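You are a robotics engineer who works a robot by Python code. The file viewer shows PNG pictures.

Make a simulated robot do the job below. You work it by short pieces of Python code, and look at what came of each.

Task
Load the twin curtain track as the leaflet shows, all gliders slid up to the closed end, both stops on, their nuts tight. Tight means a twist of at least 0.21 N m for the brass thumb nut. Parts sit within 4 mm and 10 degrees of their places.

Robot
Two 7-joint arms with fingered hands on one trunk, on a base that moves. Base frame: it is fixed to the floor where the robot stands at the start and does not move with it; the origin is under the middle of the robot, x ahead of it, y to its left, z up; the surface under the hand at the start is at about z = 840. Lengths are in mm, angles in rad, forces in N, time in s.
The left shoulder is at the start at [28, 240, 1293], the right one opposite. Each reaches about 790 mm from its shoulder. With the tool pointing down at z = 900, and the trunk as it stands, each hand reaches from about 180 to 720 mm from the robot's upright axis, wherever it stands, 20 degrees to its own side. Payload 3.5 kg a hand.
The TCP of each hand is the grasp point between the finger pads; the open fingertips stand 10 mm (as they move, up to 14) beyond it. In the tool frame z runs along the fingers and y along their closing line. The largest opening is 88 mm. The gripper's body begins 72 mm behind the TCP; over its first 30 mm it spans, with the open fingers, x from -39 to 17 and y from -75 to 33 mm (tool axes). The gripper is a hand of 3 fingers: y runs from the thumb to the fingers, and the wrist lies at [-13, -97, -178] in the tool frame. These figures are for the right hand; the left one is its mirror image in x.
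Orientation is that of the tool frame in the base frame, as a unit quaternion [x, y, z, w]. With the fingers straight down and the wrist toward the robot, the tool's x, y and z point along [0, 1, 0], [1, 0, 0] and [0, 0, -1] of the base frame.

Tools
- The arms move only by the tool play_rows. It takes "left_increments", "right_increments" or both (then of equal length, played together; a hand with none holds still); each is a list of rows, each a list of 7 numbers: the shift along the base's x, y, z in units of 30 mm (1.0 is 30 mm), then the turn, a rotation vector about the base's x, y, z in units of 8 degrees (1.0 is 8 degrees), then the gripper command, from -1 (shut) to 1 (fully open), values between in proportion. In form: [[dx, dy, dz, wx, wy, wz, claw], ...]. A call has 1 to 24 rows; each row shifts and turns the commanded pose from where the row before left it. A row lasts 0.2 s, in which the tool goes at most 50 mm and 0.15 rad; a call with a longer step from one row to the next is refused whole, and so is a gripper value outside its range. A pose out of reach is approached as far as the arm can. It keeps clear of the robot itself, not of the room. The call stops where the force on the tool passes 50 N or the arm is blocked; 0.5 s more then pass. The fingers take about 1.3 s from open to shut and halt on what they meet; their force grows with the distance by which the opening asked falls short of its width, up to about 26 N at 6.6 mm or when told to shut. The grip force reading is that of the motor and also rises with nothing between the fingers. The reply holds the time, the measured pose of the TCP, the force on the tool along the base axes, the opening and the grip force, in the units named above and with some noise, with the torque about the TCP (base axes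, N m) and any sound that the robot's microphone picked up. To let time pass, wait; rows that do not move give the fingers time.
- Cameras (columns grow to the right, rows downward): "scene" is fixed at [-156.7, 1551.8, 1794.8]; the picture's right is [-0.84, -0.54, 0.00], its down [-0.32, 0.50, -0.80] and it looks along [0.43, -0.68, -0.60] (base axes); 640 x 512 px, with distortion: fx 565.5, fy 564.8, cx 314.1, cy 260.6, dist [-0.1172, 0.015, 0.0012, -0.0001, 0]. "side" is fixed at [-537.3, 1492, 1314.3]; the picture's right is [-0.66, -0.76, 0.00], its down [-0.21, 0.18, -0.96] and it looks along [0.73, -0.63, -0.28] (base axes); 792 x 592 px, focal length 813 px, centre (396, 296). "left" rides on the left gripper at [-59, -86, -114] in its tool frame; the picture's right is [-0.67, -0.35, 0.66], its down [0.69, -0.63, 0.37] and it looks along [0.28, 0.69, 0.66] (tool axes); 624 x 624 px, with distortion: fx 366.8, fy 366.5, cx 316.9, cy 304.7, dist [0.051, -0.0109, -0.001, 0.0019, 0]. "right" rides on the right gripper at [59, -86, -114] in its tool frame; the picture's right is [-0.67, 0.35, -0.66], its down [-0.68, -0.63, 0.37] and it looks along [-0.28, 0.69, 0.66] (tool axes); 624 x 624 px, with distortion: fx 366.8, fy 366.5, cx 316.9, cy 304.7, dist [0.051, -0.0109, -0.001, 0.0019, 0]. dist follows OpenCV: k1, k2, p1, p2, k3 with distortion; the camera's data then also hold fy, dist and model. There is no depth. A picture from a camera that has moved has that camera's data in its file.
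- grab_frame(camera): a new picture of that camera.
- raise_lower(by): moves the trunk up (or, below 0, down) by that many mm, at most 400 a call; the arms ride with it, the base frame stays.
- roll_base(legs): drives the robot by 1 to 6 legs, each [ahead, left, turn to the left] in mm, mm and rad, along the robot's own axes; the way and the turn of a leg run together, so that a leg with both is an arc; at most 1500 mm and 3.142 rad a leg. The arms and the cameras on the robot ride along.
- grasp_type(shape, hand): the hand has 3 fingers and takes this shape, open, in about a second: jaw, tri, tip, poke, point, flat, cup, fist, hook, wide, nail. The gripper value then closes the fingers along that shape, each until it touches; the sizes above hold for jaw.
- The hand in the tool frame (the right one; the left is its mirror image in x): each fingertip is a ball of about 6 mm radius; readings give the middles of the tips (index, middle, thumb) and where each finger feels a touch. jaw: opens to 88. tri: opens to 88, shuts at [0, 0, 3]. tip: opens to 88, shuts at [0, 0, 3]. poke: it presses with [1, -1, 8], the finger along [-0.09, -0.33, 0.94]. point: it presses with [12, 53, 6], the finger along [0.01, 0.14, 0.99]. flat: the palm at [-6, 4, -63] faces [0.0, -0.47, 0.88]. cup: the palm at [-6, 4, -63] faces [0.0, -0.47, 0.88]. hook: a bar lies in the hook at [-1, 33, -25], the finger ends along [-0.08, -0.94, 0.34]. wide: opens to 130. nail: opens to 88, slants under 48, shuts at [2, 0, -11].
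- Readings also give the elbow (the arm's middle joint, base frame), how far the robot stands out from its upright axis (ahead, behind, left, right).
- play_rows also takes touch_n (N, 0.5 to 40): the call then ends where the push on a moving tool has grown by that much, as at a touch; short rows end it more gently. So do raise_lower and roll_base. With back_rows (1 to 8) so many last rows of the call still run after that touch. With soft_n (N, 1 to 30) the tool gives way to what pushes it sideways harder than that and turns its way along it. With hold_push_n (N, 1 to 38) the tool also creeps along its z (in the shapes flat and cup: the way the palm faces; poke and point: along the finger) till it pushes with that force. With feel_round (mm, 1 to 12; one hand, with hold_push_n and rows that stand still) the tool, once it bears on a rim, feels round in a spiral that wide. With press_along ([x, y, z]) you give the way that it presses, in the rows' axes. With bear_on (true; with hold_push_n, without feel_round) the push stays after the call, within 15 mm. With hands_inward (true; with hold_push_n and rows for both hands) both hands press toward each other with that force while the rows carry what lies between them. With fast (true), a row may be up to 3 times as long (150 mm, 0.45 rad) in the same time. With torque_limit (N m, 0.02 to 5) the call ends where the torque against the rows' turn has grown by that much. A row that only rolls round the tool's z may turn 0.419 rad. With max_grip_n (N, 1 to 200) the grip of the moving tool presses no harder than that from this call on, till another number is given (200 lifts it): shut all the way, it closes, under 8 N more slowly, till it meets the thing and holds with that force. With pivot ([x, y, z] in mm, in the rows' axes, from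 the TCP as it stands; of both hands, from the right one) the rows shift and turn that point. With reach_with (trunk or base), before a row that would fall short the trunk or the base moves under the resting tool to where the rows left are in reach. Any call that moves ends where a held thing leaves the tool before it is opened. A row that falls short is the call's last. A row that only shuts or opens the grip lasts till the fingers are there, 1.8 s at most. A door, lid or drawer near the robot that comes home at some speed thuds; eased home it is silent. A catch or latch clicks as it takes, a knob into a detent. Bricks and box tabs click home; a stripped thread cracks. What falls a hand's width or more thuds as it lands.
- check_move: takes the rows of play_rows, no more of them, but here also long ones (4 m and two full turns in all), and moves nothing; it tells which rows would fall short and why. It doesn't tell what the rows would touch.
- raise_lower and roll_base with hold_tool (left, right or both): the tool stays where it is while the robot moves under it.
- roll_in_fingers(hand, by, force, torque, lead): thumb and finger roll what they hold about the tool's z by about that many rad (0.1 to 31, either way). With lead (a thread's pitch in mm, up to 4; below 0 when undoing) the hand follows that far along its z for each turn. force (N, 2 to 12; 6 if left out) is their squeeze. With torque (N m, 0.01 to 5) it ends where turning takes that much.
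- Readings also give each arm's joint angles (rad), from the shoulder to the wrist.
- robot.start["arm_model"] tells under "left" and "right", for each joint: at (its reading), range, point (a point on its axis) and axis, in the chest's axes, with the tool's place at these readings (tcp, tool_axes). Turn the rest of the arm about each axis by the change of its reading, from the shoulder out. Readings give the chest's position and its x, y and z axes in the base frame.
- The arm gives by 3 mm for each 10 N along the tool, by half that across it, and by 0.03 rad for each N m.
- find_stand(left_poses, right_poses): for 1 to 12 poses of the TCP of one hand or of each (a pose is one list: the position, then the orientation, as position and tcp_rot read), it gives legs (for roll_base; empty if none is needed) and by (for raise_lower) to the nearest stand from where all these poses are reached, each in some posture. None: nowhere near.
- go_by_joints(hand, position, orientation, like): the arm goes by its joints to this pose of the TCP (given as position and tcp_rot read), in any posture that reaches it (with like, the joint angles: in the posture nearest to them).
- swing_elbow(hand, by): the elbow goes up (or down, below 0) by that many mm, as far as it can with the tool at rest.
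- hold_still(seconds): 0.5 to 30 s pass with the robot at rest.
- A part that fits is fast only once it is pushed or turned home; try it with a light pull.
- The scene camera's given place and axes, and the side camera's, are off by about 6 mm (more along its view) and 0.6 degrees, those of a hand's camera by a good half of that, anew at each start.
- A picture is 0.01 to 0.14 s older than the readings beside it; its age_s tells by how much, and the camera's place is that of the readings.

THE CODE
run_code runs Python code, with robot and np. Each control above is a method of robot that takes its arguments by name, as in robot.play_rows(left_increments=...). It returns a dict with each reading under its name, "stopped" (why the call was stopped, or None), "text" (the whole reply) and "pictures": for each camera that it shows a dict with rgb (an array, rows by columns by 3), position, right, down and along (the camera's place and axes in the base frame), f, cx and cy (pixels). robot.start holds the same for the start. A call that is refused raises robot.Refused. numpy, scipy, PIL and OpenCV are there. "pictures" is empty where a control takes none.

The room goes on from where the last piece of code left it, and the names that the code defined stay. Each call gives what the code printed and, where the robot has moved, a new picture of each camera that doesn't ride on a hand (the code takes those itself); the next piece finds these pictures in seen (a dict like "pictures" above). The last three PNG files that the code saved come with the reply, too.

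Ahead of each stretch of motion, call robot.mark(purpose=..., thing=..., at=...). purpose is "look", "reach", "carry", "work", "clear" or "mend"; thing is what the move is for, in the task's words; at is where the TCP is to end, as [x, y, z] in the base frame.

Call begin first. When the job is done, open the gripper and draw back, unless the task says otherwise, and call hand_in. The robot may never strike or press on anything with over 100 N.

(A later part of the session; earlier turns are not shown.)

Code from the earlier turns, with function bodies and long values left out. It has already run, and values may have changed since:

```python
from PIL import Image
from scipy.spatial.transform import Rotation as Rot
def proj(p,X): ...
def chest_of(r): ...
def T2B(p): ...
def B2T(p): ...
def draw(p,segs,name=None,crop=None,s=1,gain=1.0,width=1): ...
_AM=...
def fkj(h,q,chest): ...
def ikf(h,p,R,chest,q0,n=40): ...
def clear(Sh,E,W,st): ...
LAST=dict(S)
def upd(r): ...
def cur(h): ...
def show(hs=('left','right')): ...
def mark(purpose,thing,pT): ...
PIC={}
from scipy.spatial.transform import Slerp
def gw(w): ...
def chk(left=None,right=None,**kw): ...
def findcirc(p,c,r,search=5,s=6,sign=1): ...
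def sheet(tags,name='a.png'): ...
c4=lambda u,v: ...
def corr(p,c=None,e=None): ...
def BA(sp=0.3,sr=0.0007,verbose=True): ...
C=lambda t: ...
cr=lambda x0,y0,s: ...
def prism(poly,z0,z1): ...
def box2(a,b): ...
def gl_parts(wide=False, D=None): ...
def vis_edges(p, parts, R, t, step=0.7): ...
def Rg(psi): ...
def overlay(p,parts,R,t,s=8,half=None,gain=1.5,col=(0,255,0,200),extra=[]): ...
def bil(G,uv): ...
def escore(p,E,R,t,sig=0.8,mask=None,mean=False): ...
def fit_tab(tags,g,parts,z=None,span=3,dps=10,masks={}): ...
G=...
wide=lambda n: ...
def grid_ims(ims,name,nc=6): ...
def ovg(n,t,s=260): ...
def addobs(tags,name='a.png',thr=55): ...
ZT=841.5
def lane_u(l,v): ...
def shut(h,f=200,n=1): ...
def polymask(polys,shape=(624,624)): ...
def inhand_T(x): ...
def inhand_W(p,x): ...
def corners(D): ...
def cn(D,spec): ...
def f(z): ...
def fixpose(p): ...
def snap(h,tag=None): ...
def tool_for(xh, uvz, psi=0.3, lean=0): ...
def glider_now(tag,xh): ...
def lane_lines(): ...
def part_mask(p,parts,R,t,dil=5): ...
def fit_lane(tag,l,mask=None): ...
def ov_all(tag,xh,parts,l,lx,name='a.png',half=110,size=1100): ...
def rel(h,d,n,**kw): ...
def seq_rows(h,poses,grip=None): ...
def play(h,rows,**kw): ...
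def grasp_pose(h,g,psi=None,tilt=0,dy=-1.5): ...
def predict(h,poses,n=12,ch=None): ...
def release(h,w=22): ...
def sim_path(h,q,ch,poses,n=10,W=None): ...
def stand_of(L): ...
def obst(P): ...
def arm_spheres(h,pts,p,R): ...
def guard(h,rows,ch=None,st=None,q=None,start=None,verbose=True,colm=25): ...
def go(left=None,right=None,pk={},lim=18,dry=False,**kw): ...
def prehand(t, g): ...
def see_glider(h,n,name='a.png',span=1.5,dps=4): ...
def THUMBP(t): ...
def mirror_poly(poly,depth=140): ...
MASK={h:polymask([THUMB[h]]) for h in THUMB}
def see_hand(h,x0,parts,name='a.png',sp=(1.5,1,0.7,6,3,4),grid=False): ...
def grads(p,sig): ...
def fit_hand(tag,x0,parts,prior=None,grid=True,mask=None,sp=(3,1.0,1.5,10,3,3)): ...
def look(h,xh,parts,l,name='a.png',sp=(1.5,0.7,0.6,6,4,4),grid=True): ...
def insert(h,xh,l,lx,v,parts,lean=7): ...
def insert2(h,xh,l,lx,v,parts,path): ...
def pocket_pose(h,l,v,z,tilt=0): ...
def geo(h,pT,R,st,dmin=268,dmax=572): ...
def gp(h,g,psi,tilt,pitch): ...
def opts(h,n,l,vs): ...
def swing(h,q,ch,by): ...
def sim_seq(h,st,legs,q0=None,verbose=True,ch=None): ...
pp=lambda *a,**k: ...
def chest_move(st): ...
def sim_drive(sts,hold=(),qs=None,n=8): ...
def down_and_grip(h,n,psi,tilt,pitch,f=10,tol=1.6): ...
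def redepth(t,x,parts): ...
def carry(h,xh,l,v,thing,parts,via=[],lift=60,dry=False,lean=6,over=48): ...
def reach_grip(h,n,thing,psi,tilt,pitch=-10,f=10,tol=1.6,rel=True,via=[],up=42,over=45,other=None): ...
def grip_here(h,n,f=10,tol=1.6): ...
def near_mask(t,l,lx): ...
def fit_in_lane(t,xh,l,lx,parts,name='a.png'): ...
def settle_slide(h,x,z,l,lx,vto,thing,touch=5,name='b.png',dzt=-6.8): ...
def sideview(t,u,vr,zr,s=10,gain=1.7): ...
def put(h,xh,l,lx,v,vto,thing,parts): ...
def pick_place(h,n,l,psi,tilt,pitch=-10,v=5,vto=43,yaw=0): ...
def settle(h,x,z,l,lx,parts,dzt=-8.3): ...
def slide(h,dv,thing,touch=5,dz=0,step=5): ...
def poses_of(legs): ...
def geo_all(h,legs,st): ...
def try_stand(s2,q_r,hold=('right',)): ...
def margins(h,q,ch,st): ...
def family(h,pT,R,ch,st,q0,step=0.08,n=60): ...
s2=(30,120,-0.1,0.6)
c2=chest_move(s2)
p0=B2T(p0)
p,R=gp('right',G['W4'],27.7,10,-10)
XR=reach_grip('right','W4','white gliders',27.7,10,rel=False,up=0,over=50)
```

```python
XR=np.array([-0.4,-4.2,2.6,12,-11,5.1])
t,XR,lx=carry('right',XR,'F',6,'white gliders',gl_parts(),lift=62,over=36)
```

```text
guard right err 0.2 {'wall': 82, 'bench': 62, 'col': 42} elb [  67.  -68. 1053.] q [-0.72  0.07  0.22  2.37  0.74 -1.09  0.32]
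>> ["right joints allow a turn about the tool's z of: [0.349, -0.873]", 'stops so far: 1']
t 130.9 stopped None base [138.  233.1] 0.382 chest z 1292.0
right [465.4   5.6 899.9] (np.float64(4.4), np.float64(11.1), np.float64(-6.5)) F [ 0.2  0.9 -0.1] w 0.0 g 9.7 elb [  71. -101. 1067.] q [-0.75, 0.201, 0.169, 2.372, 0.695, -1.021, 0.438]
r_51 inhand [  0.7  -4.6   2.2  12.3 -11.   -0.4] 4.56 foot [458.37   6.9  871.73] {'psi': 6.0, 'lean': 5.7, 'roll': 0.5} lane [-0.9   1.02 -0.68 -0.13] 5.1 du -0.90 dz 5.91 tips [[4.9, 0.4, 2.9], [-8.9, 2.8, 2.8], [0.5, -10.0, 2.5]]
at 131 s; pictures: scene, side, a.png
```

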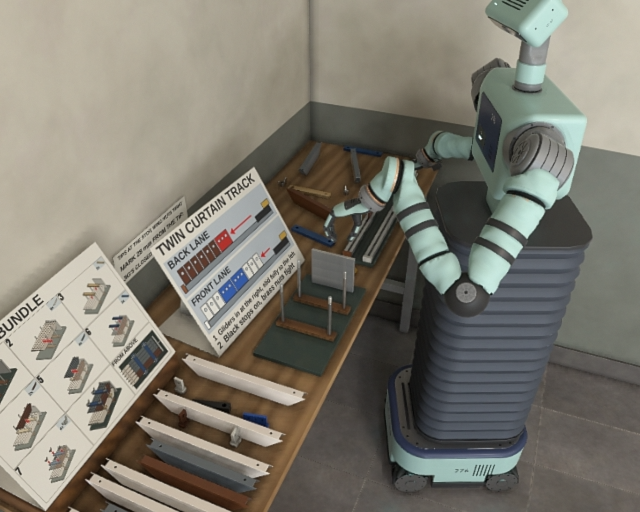

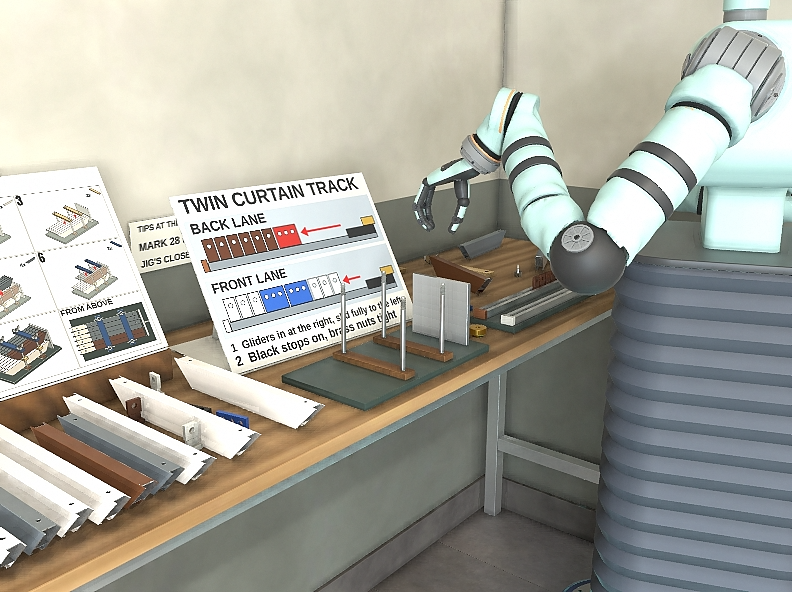

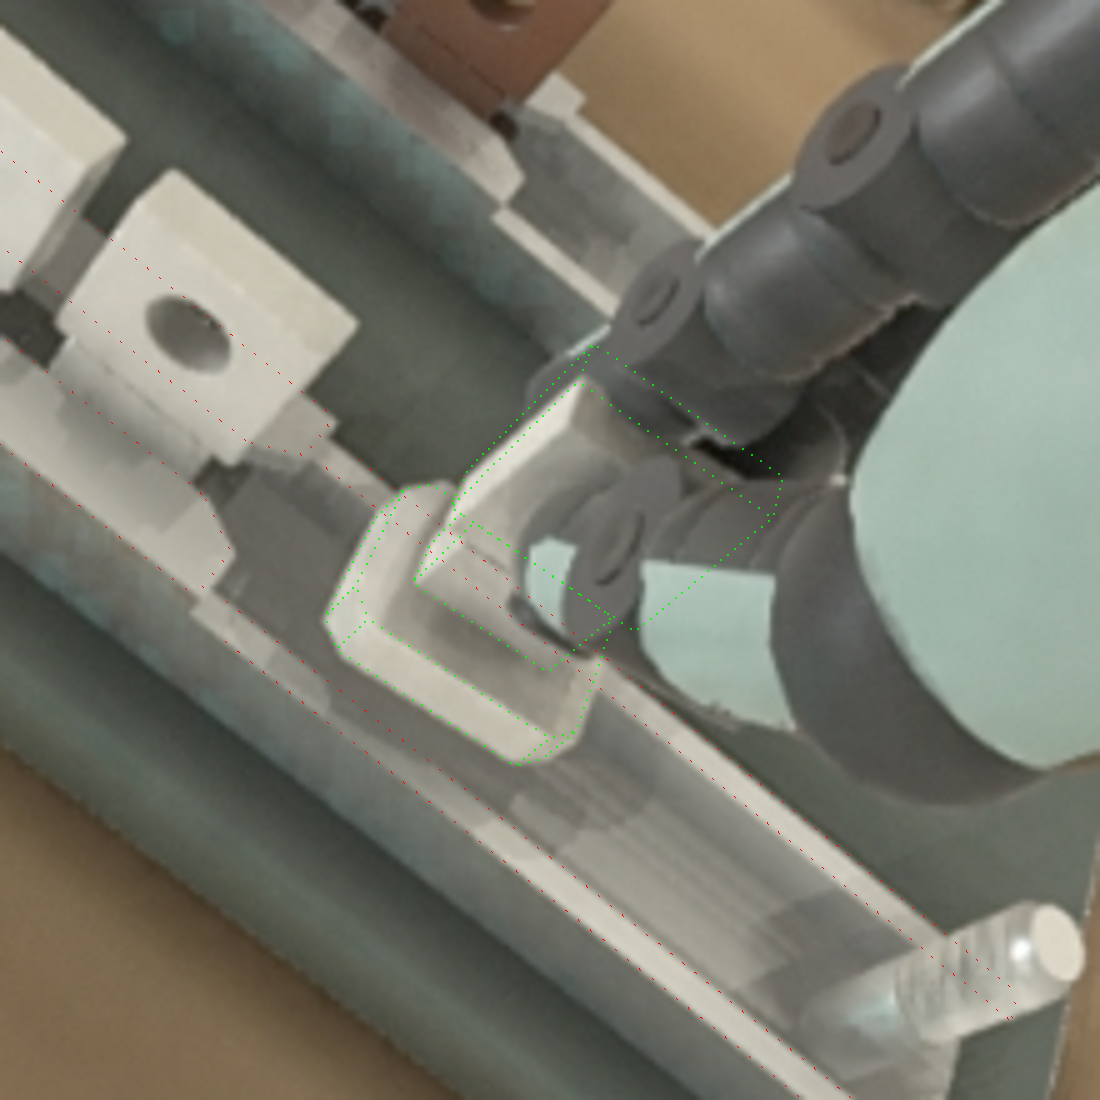

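```python
parts=gl_parts(); out=[]
for a in (0,5,10,18):
    for b in (-16,-11,-5):
        x0=XR.copy(); x0[3]=a; x0[4]=b
        # keep the foot where it is in the picture
        Rl,tl=inhand_T(XR); Rl2,tl2=inhand_T(x0); x0[:3]+=tl-tl2
        x,s=fit_hand(t,x0,parts,prior=[0,-4.2,2.5,10,-11,0],grid=False,sp=(3,1.5,2,15,10,8)); out.append((s,x))
out.sort(key=lambda r:-r[0])
for s,x in out: print(round(s,2),x.round(1),glider_now(t,x))
ims=[overlay(C(t),parts,*inhand_W(C(t),x),600,half=60) for s,x in (out[0],out[3])]
im=Image.new('RGB',(1800,600)); im.paste(ims[0],(0,0)); im.paste(ims[1],(600,0)); im.paste(overlay(C(t),parts,*inhand_W(C(t),out[0][1]),600,half=60,col=(0,0,0,0)),(1200,0)); im.save('a.png')
```

```text
4.9 [  1.5  -8.4  -0.5   5.1 -10.5  -3.6] (array([457.64,   7.39, 873.97]), {'psi': 8.5, 'lean': -1.7, 'roll': -0.6})
4.89 [  1.1  -7.9   0.4   5.1 -10.5  -3.3] (array([458.24,   7.21, 873.14]), {'psi': 8.2, 'lean': -1.6, 'roll': -0.5})
4.89 [  1.1  -7.9   0.5   5.1 -10.6  -3.8] (array([458.34,   7.2 , 873.01]), {'psi': 8.7, 'lean': -1.7, 'roll': -0.4})
4.87 [  0.9  -7.6   0.9   5.4 -10.5  -3.2] (array([458.52,   7.13, 872.6 ]), {'psi': 8.1, 'lean': -1.3, 'roll': -0.6})
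4.84 [ 1.1 -6.6 -0.6 10.4 -8.9 -2.9] (array([456.97,   7.5 , 874.26]), {'psi': 8.5, 'lean': 3.9, 'roll': -1.5})
4.79 [ 0.3 -5.2  1.3 11.9 -8.5 -3.3] (array([457.92,   7.28, 872.46]), {'psi': 9.1, 'lean': 5.3, 'roll': -1.7})
4.77 [ 0.2 -5.2  1.9 10.9 -9.1 -3.2] (array([458.43,   7.12, 871.82]), {'psi': 8.8, 'lean': 4.4, 'roll': -1.2})
4.66 [  1.8  -6.4  -0.2  10.4 -11.5  -0.1] (array([457.11,   7.24, 874.02]), {'psi': 5.5, 'lean': 3.8, 'roll': 0.8})
4.64 [  1.5  -6.1   0.1  10.9 -11.   -0.2] (array([457.2 ,   7.22, 873.77]), {'psi': 5.6, 'lean': 4.4, 'roll': 0.4})
4.63 [  1.2  -5.4   1.1  11.5 -11.4  -0.5] (array([457.78,   6.94, 872.83]), {'psi': 6.0, 'lean': 4.9, 'roll': 0.9})
4.19 [-0.6 -8.5 -1.1  5.2 -5.1 -5.6] (array([457.41,   7.59, 874.25]), {'psi': 10.7, 'lean': -1.0, 'roll': -5.8})
4.14 [-1.6 -7.   1.2  6.  -4.3 -5.2] (array([458.78,   7.56, 872.04]), {'psi': 10.5, 'lean': -0.1, 'roll': -6.5})
at 131 s; pictures: a.png
```

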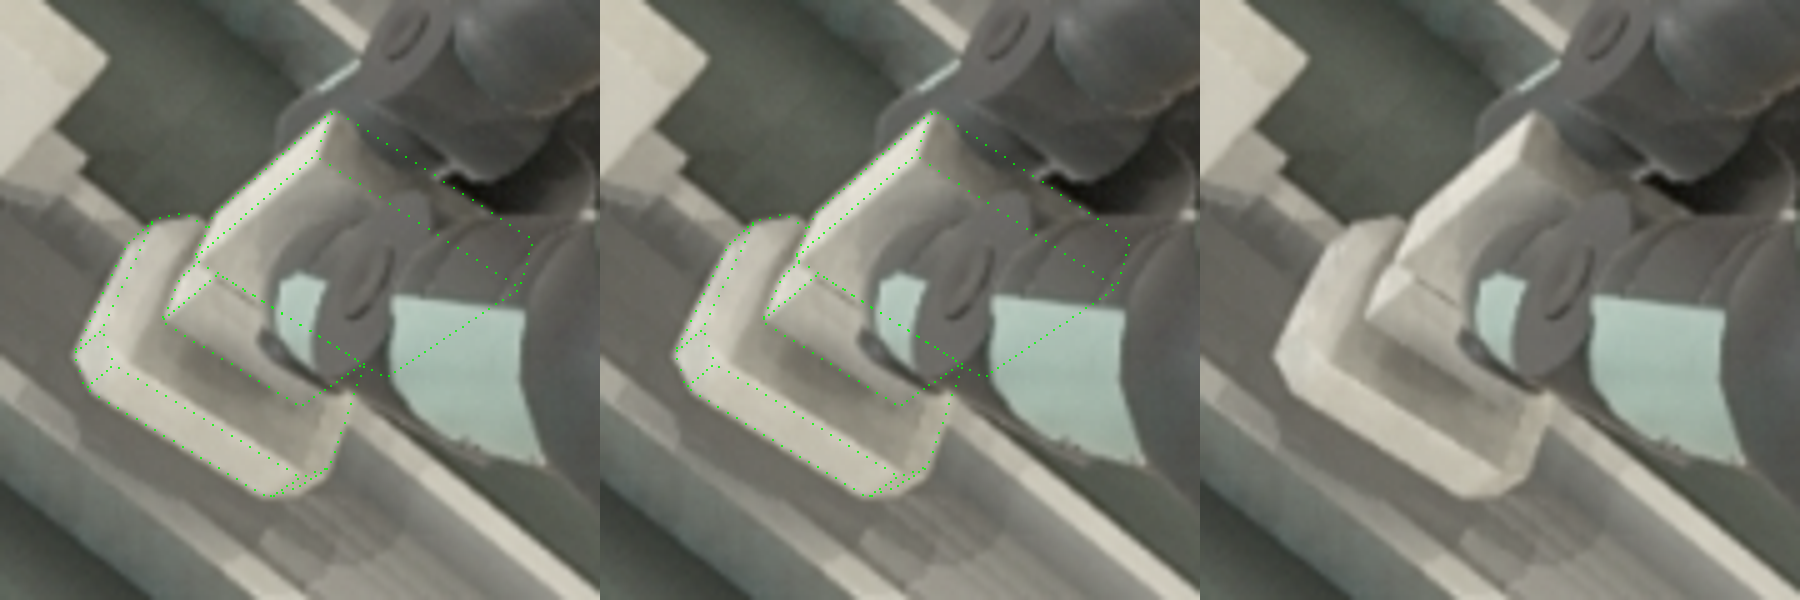

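```python
def insert2(h,xh,l,lx,v,parts,path):
    u0=lane_u(l,v)+lx[0]; zw=866.5+lx[2]; ps0=0.3+lx[3]
    ps=[tool_for(xh,[u0+du,v,zw+dz],psi=ps0,lean=ln) for du,dz,ln in path]
    p0,R0=cur(h); a=np.degrees(np.linalg.norm(Rot.from_matrix(ps[0][1]@R0.T).as_rotvec())); n=int(np.ceil(a/5))
    if n>1:
        sl=Slerp([0,1],Rot.from_matrix([R0,ps[0][1]])); Rl,tl=inhand_T(xh); f0=p0+R0@tl; f1=T2B(ps[0][0])+ps[0][1]@tl
        ps=[(B2T(f0+(f1-f0)*s**2-sl(s).as_matrix()@tl),sl(s).as_matrix()) for s in np.linspace(0,1,n+1)[1:-1]]+ps
    r=play(h,seq_rows(h,ps),touch_n=4)
    t=snap(h); g,a=glider_now(t,xh); lx2,s2=fit_lane(t,l,part_mask(C(t),parts,*inhand_W(C(t),xh)))
    print(t,'foot',g,a,'lane',lx2.round(2),'du %.2f'%(g[0]-lane_u(l,g[1])-lx2[0]),'dz %.2f'%(g[2]-866.5-lx2[2]))
    ov_all(t,xh,parts,l,lx2,'a.png'); return t,lx2,r
XR=np.array([0.05,-6.3,2.6,5.4,-10.5,-3.2])
t,lx,XR,z,r=put('right',XR,'F',lx,7,42,'white gliders',gl_parts())
```

```text
>> ['stops so far: 1']
t 133.4 stopped None base [138.  233.1] 0.382 chest z 1291.6
right [464.5   6.7 887.3] (np.float64(-3.6), np.float64(10.5), np.float64(-5.2)) F [-0.1  0.1 -0.1] w 0.0 g 9.7 elb [  71.  -96. 1065.] q [-0.749, 0.194, 0.093, 2.36, 0.464, -1.018, 0.675]
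r_52 foot [459.     6.95 858.77] {'psi': -0.0, 'lean': -0.2, 'roll': 0.2} lane [-0.99  0.32 -0.74 -0.19] du -0.17 dz -6.99
in lane: du -0.2 v 8.0 dz -4.4 yaw -0.5 lean -3.2 roll 0.2 score 4.26 inhand [  1.8  -7.6   0.2   2.4 -10.5  -3.3]
NOT DOWN / ODD
at 133 s; pictures: scene, side, a.png
```

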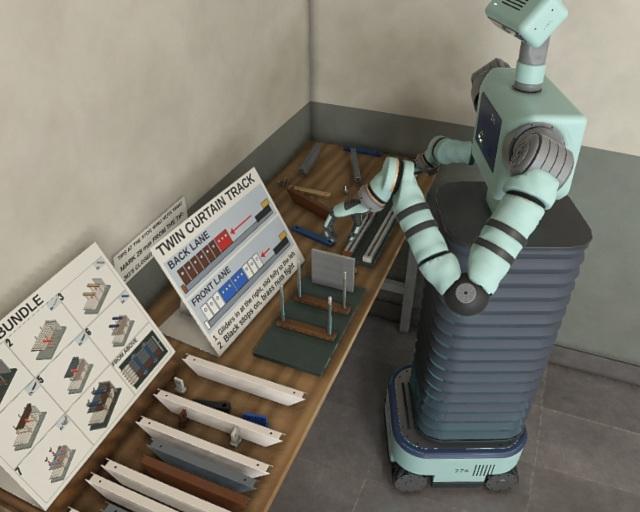

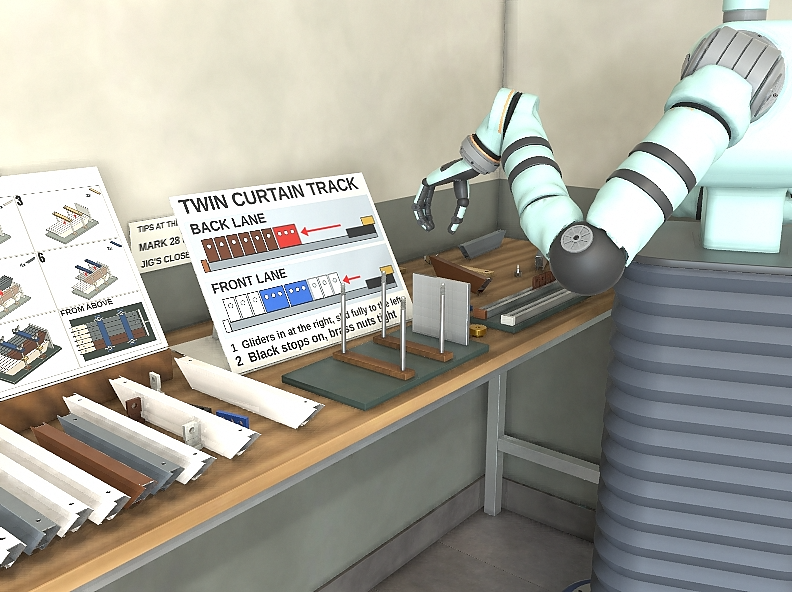

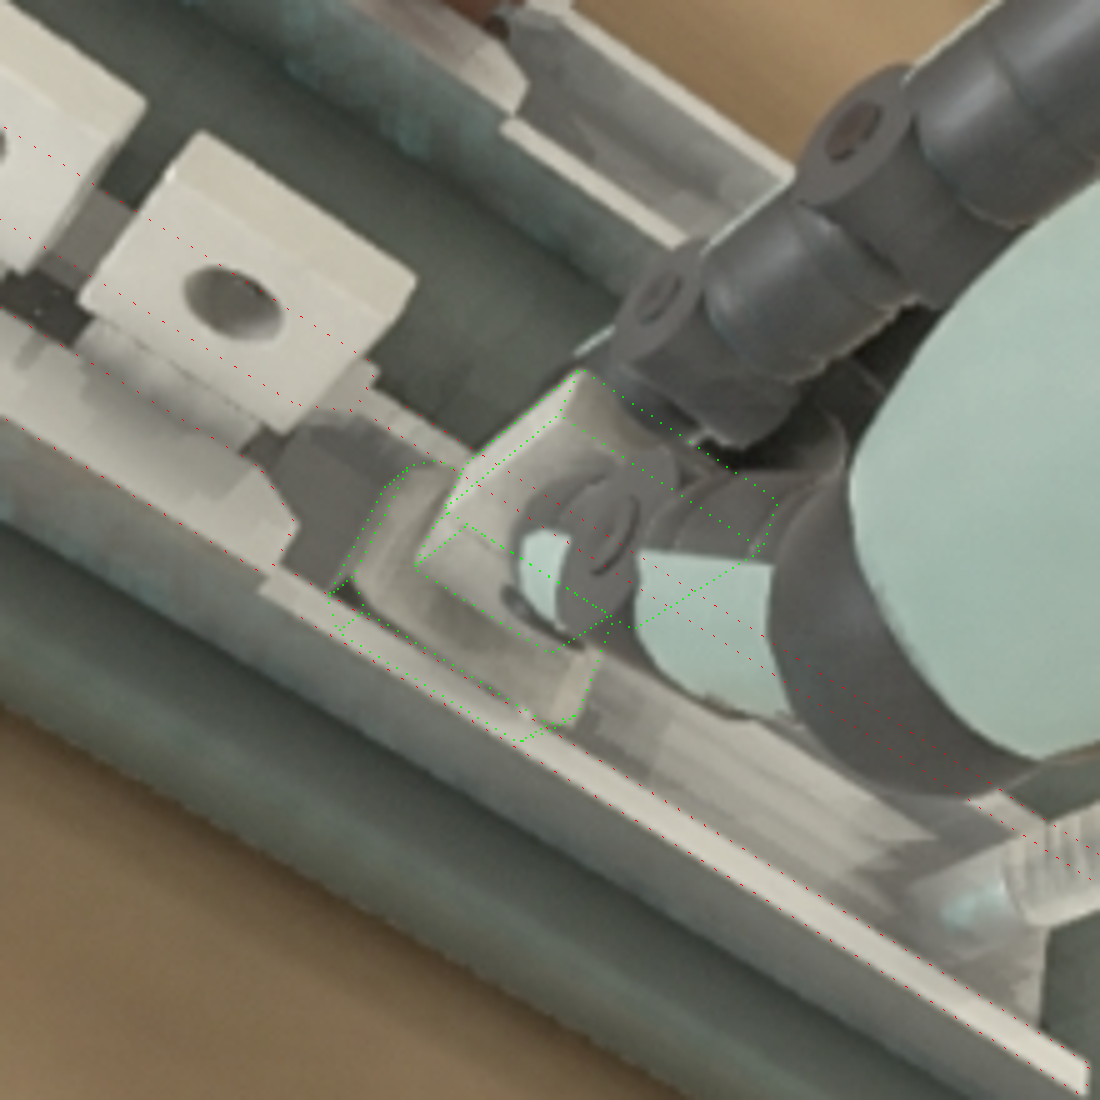

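```python
def down_slide(h,dz,dv,thing,touch=5,du=0):
    p0,R0=cur(h); p0=B2T(p0); n=int(np.ceil(abs(dv)/5)); ps=[(p0+[du*.6,0,dz*.6],R0),(p0+[du,1,dz],R0)]+[(p0+np.array([-0.0052,1,0])*(1+(dv-1)*(i+1)/n)+[du,0,dz],R0) for i in range(n)]
    mark('work',thing,ps[-1][0]); rows=seq_rows(h,ps); nc=int(np.ceil(len(rows)/24)); sz=int(np.ceil(len(rows)/nc))
    for i in range(0,len(rows),sz):
        r=play(h,rows[i:i+sz],touch_n=touch)
        if r['stopped']: break
    t=snap(h); draw(C(t),[],'b.png',(130,220,510,600),3,1.5); return t,r
t,r=down_slide('right',-2.4,35,'white gliders',du=0.5)
```

```text
>> ['stops so far: 1']
t 135.6 stopped None base [138.  233.1] 0.382 chest z 1291.2
right [464.7  42.5 884.7] (np.float64(-3.7), np.float64(10.5), np.float64(-5.2)) F [ 1.  -0.1  1.3] w 0.0 g 10.0 elb [  81.  -97. 1058.] q [-0.71, 0.209, -0.044, 2.367, 0.298, -1.061, 0.834]
at 136 s; pictures: scene, side, b.png
```

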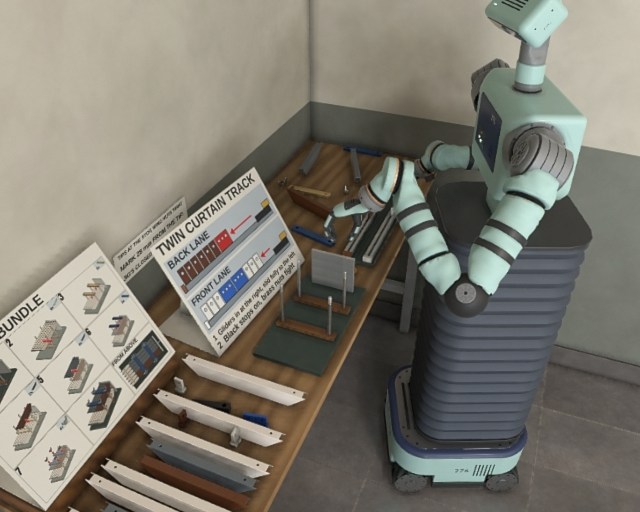

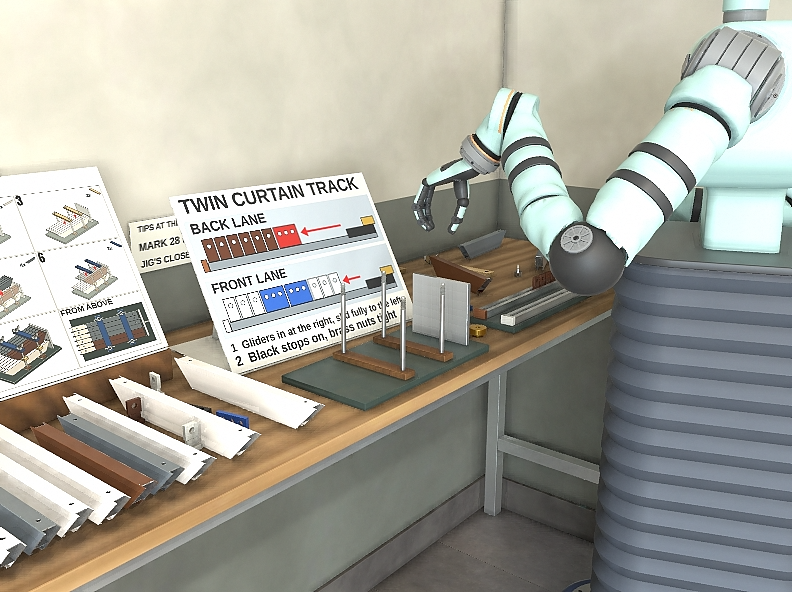

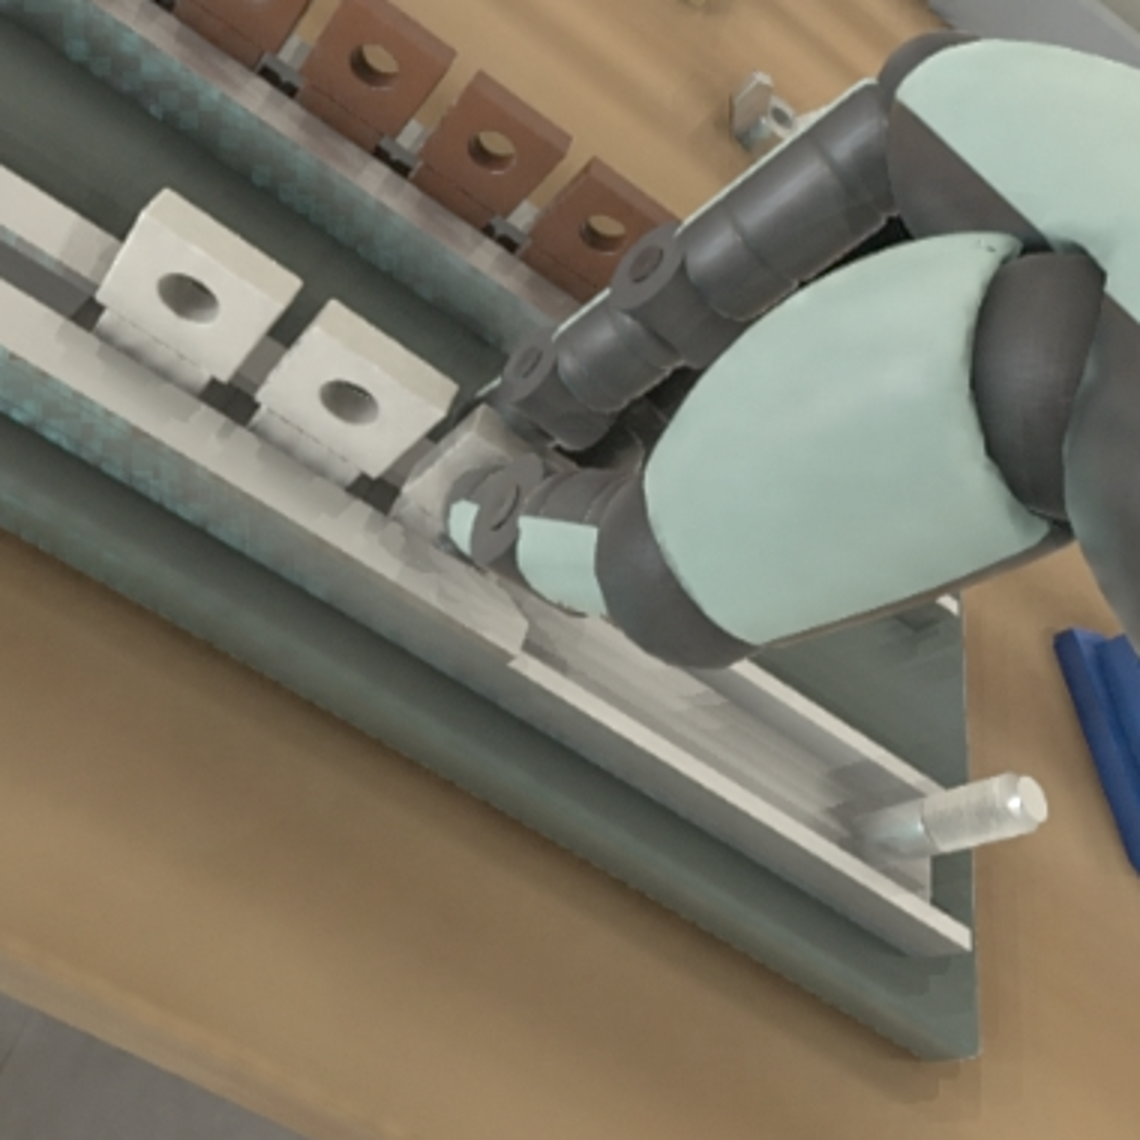

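```python
def vis_tags(P,hand=None,margin=40):
    o=[]
    for k in PIC:
        if k[0] not in 'rl' or 'hand' not in PIC[k]: continue
        p=C(k); uv=proj(p,T2B(P)); d=np.linalg.norm(p['position']-T2B(P))
        if margin<uv[0]<624-margin and margin<uv[1]<624-margin and (T2B(P)-p['position'])@p['along']>0: o.append((k,int(d),uv.round(),bool(MASK[p['hand']][int(uv[1]),int(uv[0])])))
    return o
vt=[x for x in vis_tags([524.9,-137.1,860]) if x[3]]; vt.sort(key=lambda x:x[1]); print(vt[:10])
tg=[x[0] for x in vt[:6]]
ims=[overlay(C(k),gl_parts(True),Rg(G['Bl1'][2]),T2B([*G['Bl1'][:2],ZT]),500) for k in tg]
im=Image.new('RGB',(1500,1000))
for i,a in enumerate(ims): im.paste(a,(500*(i%3),500*(i//3)))
im.save('a.png')
p0,R0=cur('right'); p0=B2T(p0); st=stand_of(LAST); ch=chest_of(LAST)
for tl in (0,5,10,15):
    legs=[('up',[(p0+[2,0,24],R0),(p0+[10,-25,40],R0)])]+pp('Bl1','F',-67.2,tl,v=-10,vto=57)
    print(tl); sim_seq('right',st,legs,ch=ch)
```

```text
[('r_49', 215, array([364., 333.]), True), ('r_50', 215, array([364., 334.]), True), ('r4', 256, array([489., 569.]), True), ('r5', 259, array([484., 568.]), True), ('r_1', 259, array([484., 568.]), True), ('r_31', 267, array([545., 494.]), True), ('r_5', 268, array([430., 540.]), True), ('r_28', 268, array([445., 497.]), True), ('r_2', 269, array([413., 575.]), True), ('r_23', 269, array([326., 569.]), True)]
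0
   up err 0.0 {} [  91. -120. 1061.] [-0.7   0.29  0.07  2.48  0.48 -1.21  0.88]
   Bl1 err 0.2 {'bench': 49, 'col': 26} [181. -19. 997.] [-0.29  0.01  0.35  2.06 -0.1  -1.72  1.66]
   Bl1>F err 17.9 {'bench': 69, 'col': 25} [ 123. -131. 1051.] [-0.6   0.38 -0.27  2.45  0.04 -1.34  1.14]
5
   up err 0.0 {} [  91. -120. 1061.] [-0.7   0.29  0.07  2.48  0.48 -1.21  0.88]
   Bl1 err 0.2 {'bench': 47, 'col': 26} [ 167.  -23. 1000.] [-0.33  0.01  0.34  2.08 -0.1  -1.63  1.69]
   Bl1>F err 17.1 {'bench': 67, 'col': -23} [  62.   -2. 1044.] [-0.7  -0.12  0.    2.45  0.28 -1.13  0.44]
10
   up err 0.0 {} [  91. -120. 1061.] [-0.7   0.29  0.07  2.48  0.48 -1.21  0.88]
   Bl1 err 0.2 {'bench': 45, 'col': 25} [ 154.  -26. 1004.] [-0.38  0.    0.34  2.1  -0.11 -1.52  1.72]
   Bl1>F err 0.1 {'bench': 65, 'col': 27} [ 118. -162. 1075.] [-0.67  0.48 -0.18  2.51  0.22 -1.2   1.18]
15
   up err 0.0 {} [  91. -120. 1061.] [-0.7   0.29  0.07  2.48  0.48 -1.21  0.88]
   Bl1 err 0.1 {'bench': 43, 'col': 26} [ 141.  -34. 1009.] [-0.43  0.02  0.32  2.11 -0.11 -1.43  1.77]
   Bl1>F err 0.0 {'bench': 62, 'col': 26} [  86. -125. 1067.] [-0.72  0.31 -0.06  2.49  0.37 -1.08  0.91]
at 136 s; pictures: a.png
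```

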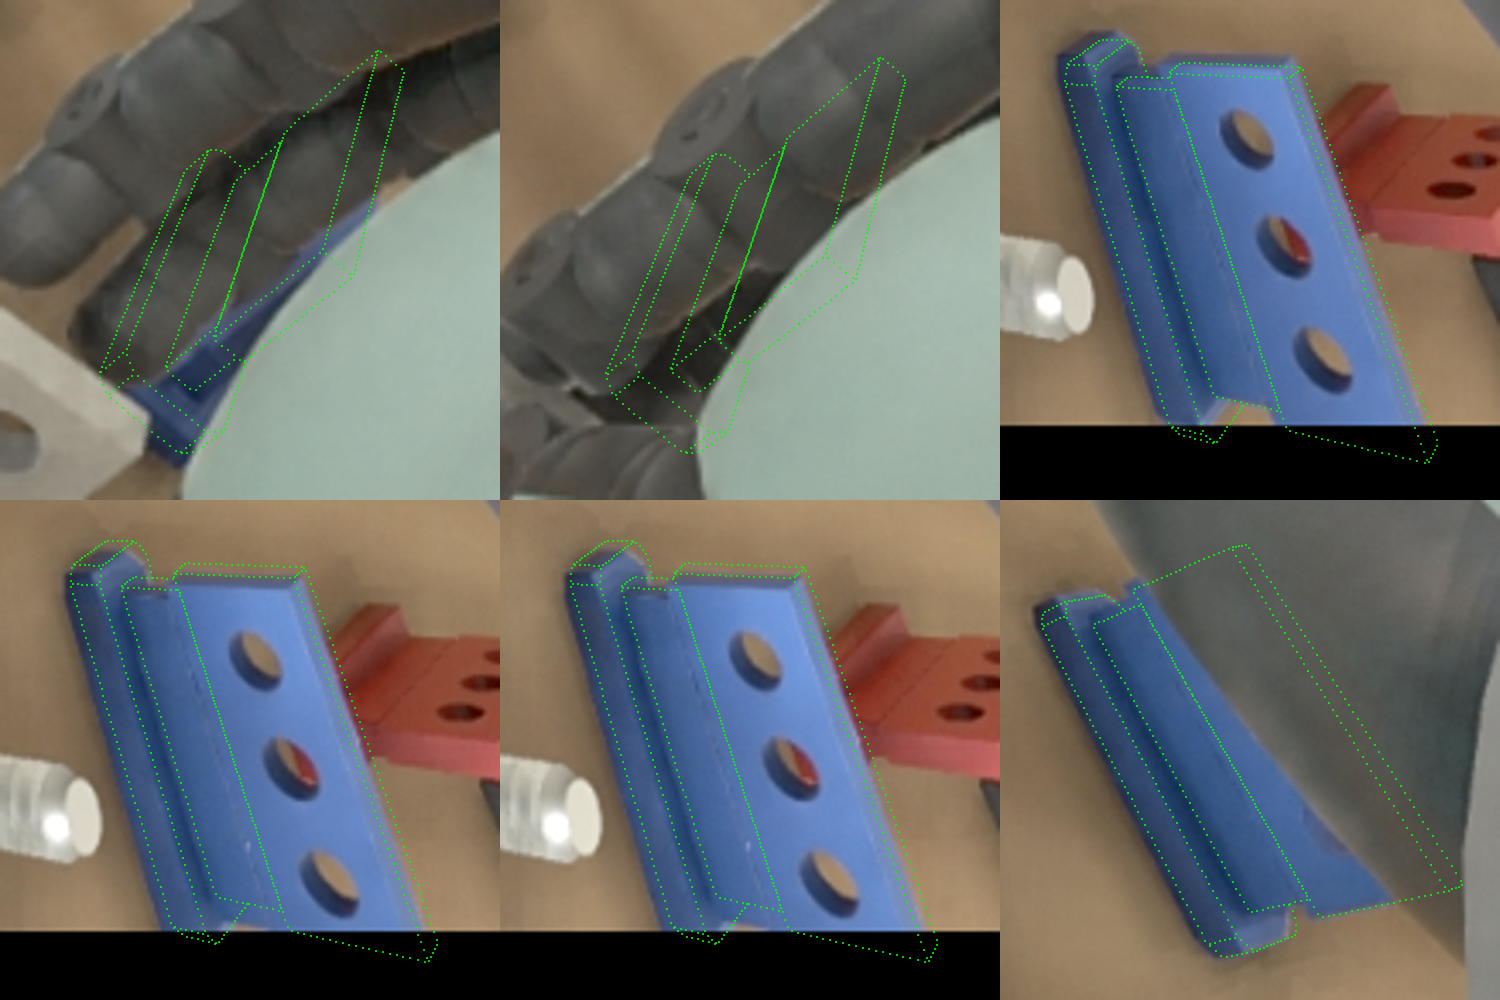

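```python
XR=reach_grip('right','Bl1','blue gliders',-67.2,12,up=24,via=[(p0+[10,-25,40],None)],over=48)
print(XR)
```

```text
released 23.4 137.1
 guard right err 0.3 {'bench': 44, 'col': 25} elb [ 149.  -32. 1006.] q [-0.4   0.01  0.33  2.1  -0.11 -1.49  1.75]
>> ["right joints allow a turn about the tool's z of: [2.967, -5.585]", 'stops so far: 1']
t 140.3 stopped None base [138.  233.1] 0.382 chest z 1291.1
right [ 525.7 -137.6  870.3] (np.float64(-69.0), np.float64(11.7), np.float64(-9.4)) F [-0.3 -0.   0.4] w 26.6 g 0.1 elb [ 150.  -93. 1023.] q [-0.461, 0.237, 0.182, 2.108, 0.038, -1.646, 2.016]
r_54 Bl1 [ 524.8 -136.4  -67.6] 5.75 in tool [  0.1  -3.1   3.    9.6 -11.6  -0.6]
['right_fingertips: [[4.1, 4.2, 3.1], [-10.5, 3.9, 2.2], [-0.3, -8.3, 2.4]]', "right joints allow a turn about the tool's z of: [2.967, -5.585]", 'stops so far: 1']
t 142.2 stopped None base [138.  233.1] 0.382 chest z 1292.0
right [ 525.7 -137.5  870.4] (np.float64(-69.0), np.float64(11.7), np.float64(-9.4)) F [0.1 0.4 0.8] w 1.2 g 9.9 elb [ 150.  -93. 1023.] q [-0.463, 0.239, 0.182, 2.108, 0.04, -1.646, 2.014]
r_55 inhand [  0.   -3.9   2.3   9.4 -12.2   5.6] 5.0 (array([ 524.06, -135.27,  842.2 ]), {'psi': -73.7, 'lean': 0.3, 'roll': -0.4}) tips [[4.1, 4.2, 3.1], [-10.5, 3.9, 2.2], [-0.3, -8.3, 2.4]] touch [[5.0, 1.0, 3.2], [-8.9, -0.1, 3.6], [-0.3, -5.9, 1.6]]
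depth cues [ 0.3 -1.3] -> [  0.2  -4.3   1.8   8.8 -12.2   5.5] 5.06
[  0.15378494  -4.33077592   1.81886975   8.84344044 -12.19467598
   5.50985661]
at 142 s; pictures: scene, side, a.png, b.png
```

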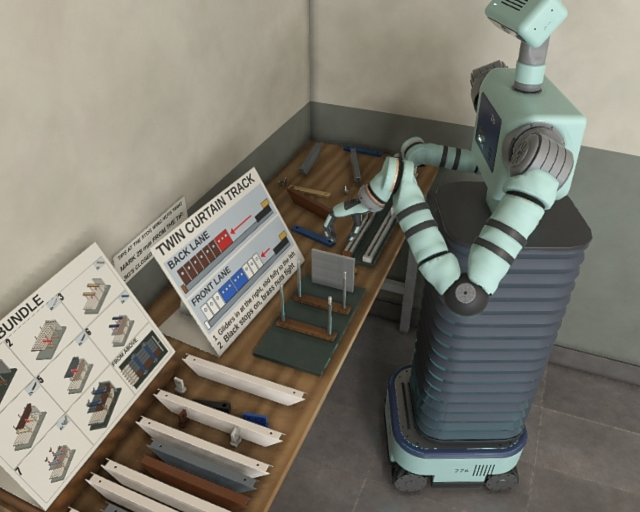

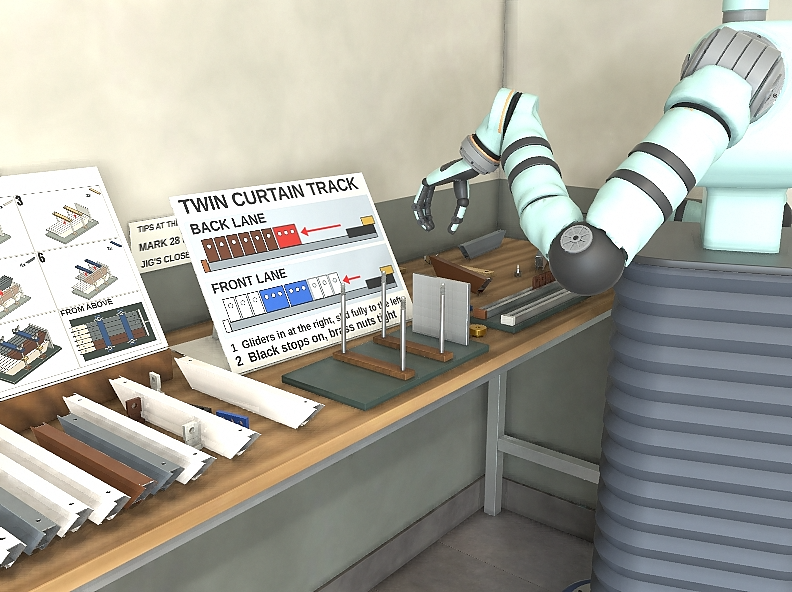

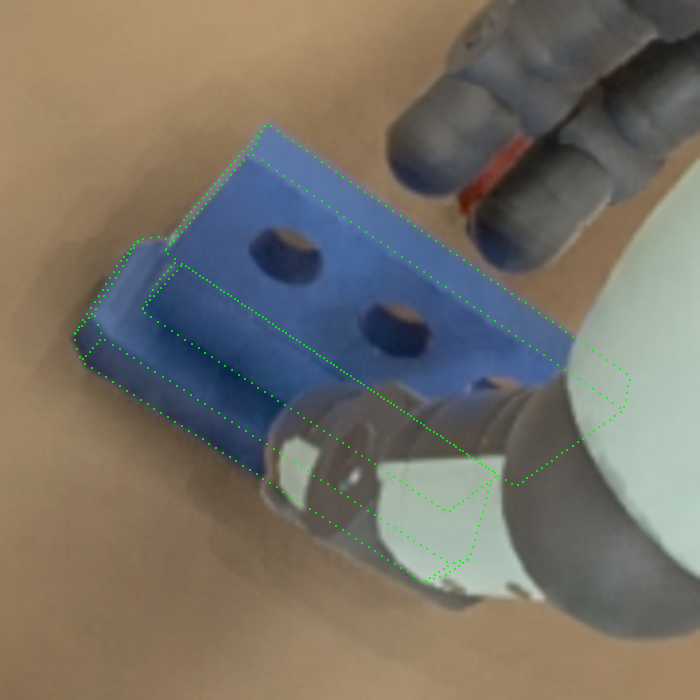

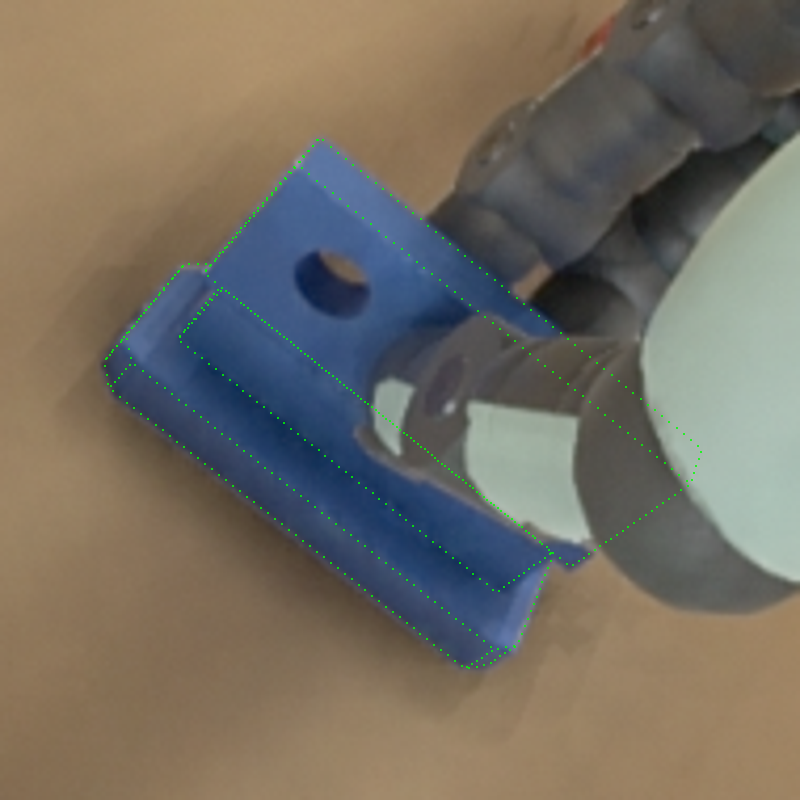

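```python
PW=gl_parts(True)
carry('right',XR,'F',-9,'blue gliders',PW,lift=64,over=36,dry=True)
t,XR,lx=carry('right',XR,'F',-9,'blue gliders',PW,lift=64,over=36)
```

```text
guard right err 0.3 {'wall': 53, 'bench': 62, 'col': 80} elb [ 158. -248. 1155.] q [-0.77  0.87 -0.08  2.35  0.37 -0.81  1.23]
 rows 15
check 15 every row is in reach
right fingertips at the last pose, as now bent (base frame): [[465.0, 78.0, 897.0], [468.0, 64.0, 894.0], [453.0, 70.0, 897.0]]
 guard right err 0.3 {'wall': 53, 'bench': 62, 'col': 80} elb [ 158. -248. 1155.] q [-0.77  0.87 -0.08  2.35  0.37 -0.81  1.23]
>> ["right joints allow a turn about the tool's z of: [1.396, -4.712]", 'stops so far: 1']
t 145.5 stopped None base [138.  233.1] 0.382 chest z 1290.2
right [466.4  -7.9 899.9] (np.float64(4.5), np.float64(12.4), np.float64(-3.6)) F [0.  0.  0.2] w 1.1 g 10.2 elb [ 157. -245. 1158.] q [-0.784, 0.876, -0.07, 2.356, 0.356, -0.81, 1.241]
r_56 inhand [ -0.   -4.2   1.9   8.9 -12.7   3.6] 4.87 foot [460.14  -7.46 872.81] {'psi': 1.8, 'lean': 5.4, 'roll': 0.6} lane [-0.46 -0.05 -0.12 -0.18] 4.2 du 0.36 dz 6.43 tips [[4.6, 3.9, 3.2], [-10.5, 3.9, 2.2], [-1.0, -7.6, 1.4]]
at 146 s; pictures: scene, side, a.png
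```

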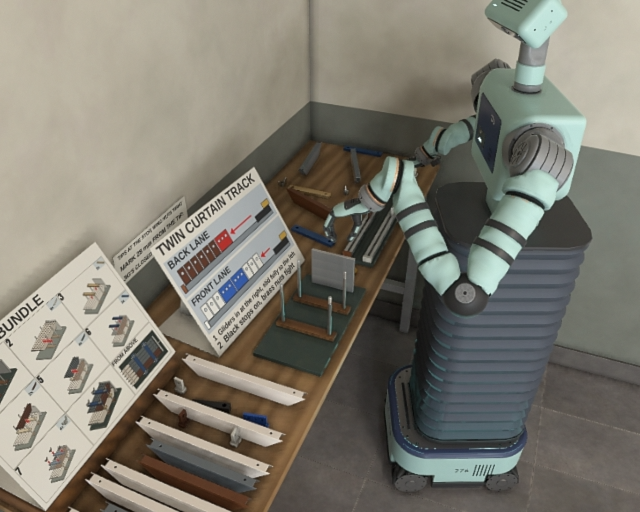

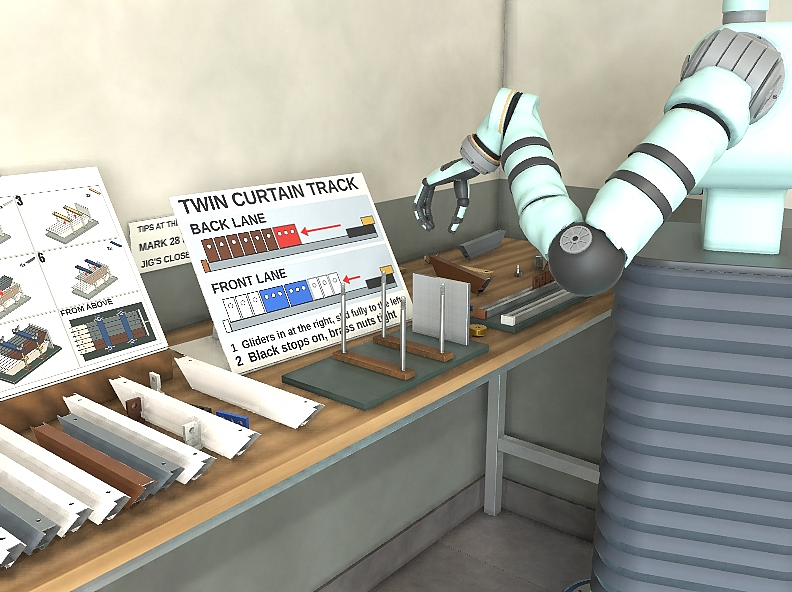

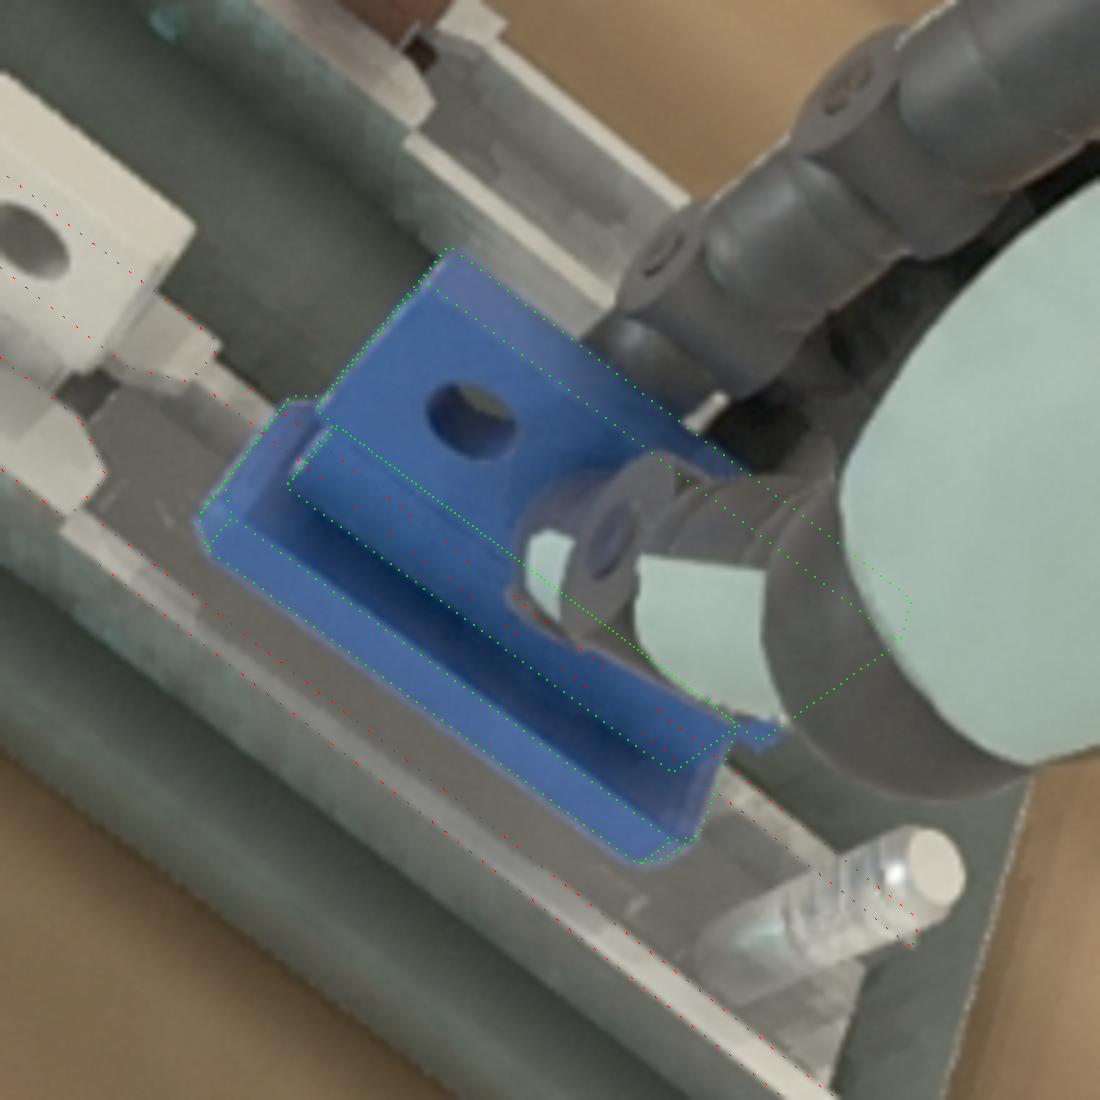

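```python
t,lx,XR,z,r=put('right',XR,'F',lx,-8,56,'blue gliders',PW)
```

```text
>> ['stops so far: 1']
t 147.5 stopped None base [138.  233.1] 0.382 chest z 1290.2
right [463.9 -10.1 886.1] (np.float64(3.2), np.float64(12.5), np.float64(-9.1)) F [-0.3  0.8 -1.2] w 1.0 g 9.8 elb [ 126. -224. 1140.] q [-0.819, 0.74, -0.082, 2.3, 0.161, -0.668, 1.187]
r_57 foot [459.37  -9.52 857.55] {'psi': 0.6, 'lean': 0.0, 'roll': 0.1} lane [-2.16 -0.54 -0.62 -0.04] du 1.28 dz -8.33
in lane: du 0.0 v -9.3 dz -8.4 yaw -0.2 lean 2.3 roll 0.6 score 4.50 inhand [ -0.2  -4.5   1.9  11.1 -13.1   4.3]
>> ['stops so far: 1']
t 150.7 stopped None base [138.  233.1] 0.382 chest z 1292.3
right [463.5  55.7 886.7] (np.float64(3.2), np.float64(13.2), np.float64(-11.4)) F [ 1.1 -0.3 -1. ] w 1.0 g 10.1 elb [ 117. -176. 1092.] q [-0.723, 0.543, -0.22, 2.335, 0.033, -0.805, 1.159]
r_58 (array([459.02,  57.77, 858.79]), {'psi': -0.1, 'lean': -0.0, 'roll': -0.4})
at 151 s; pictures: scene, side, a.png, b.png
```

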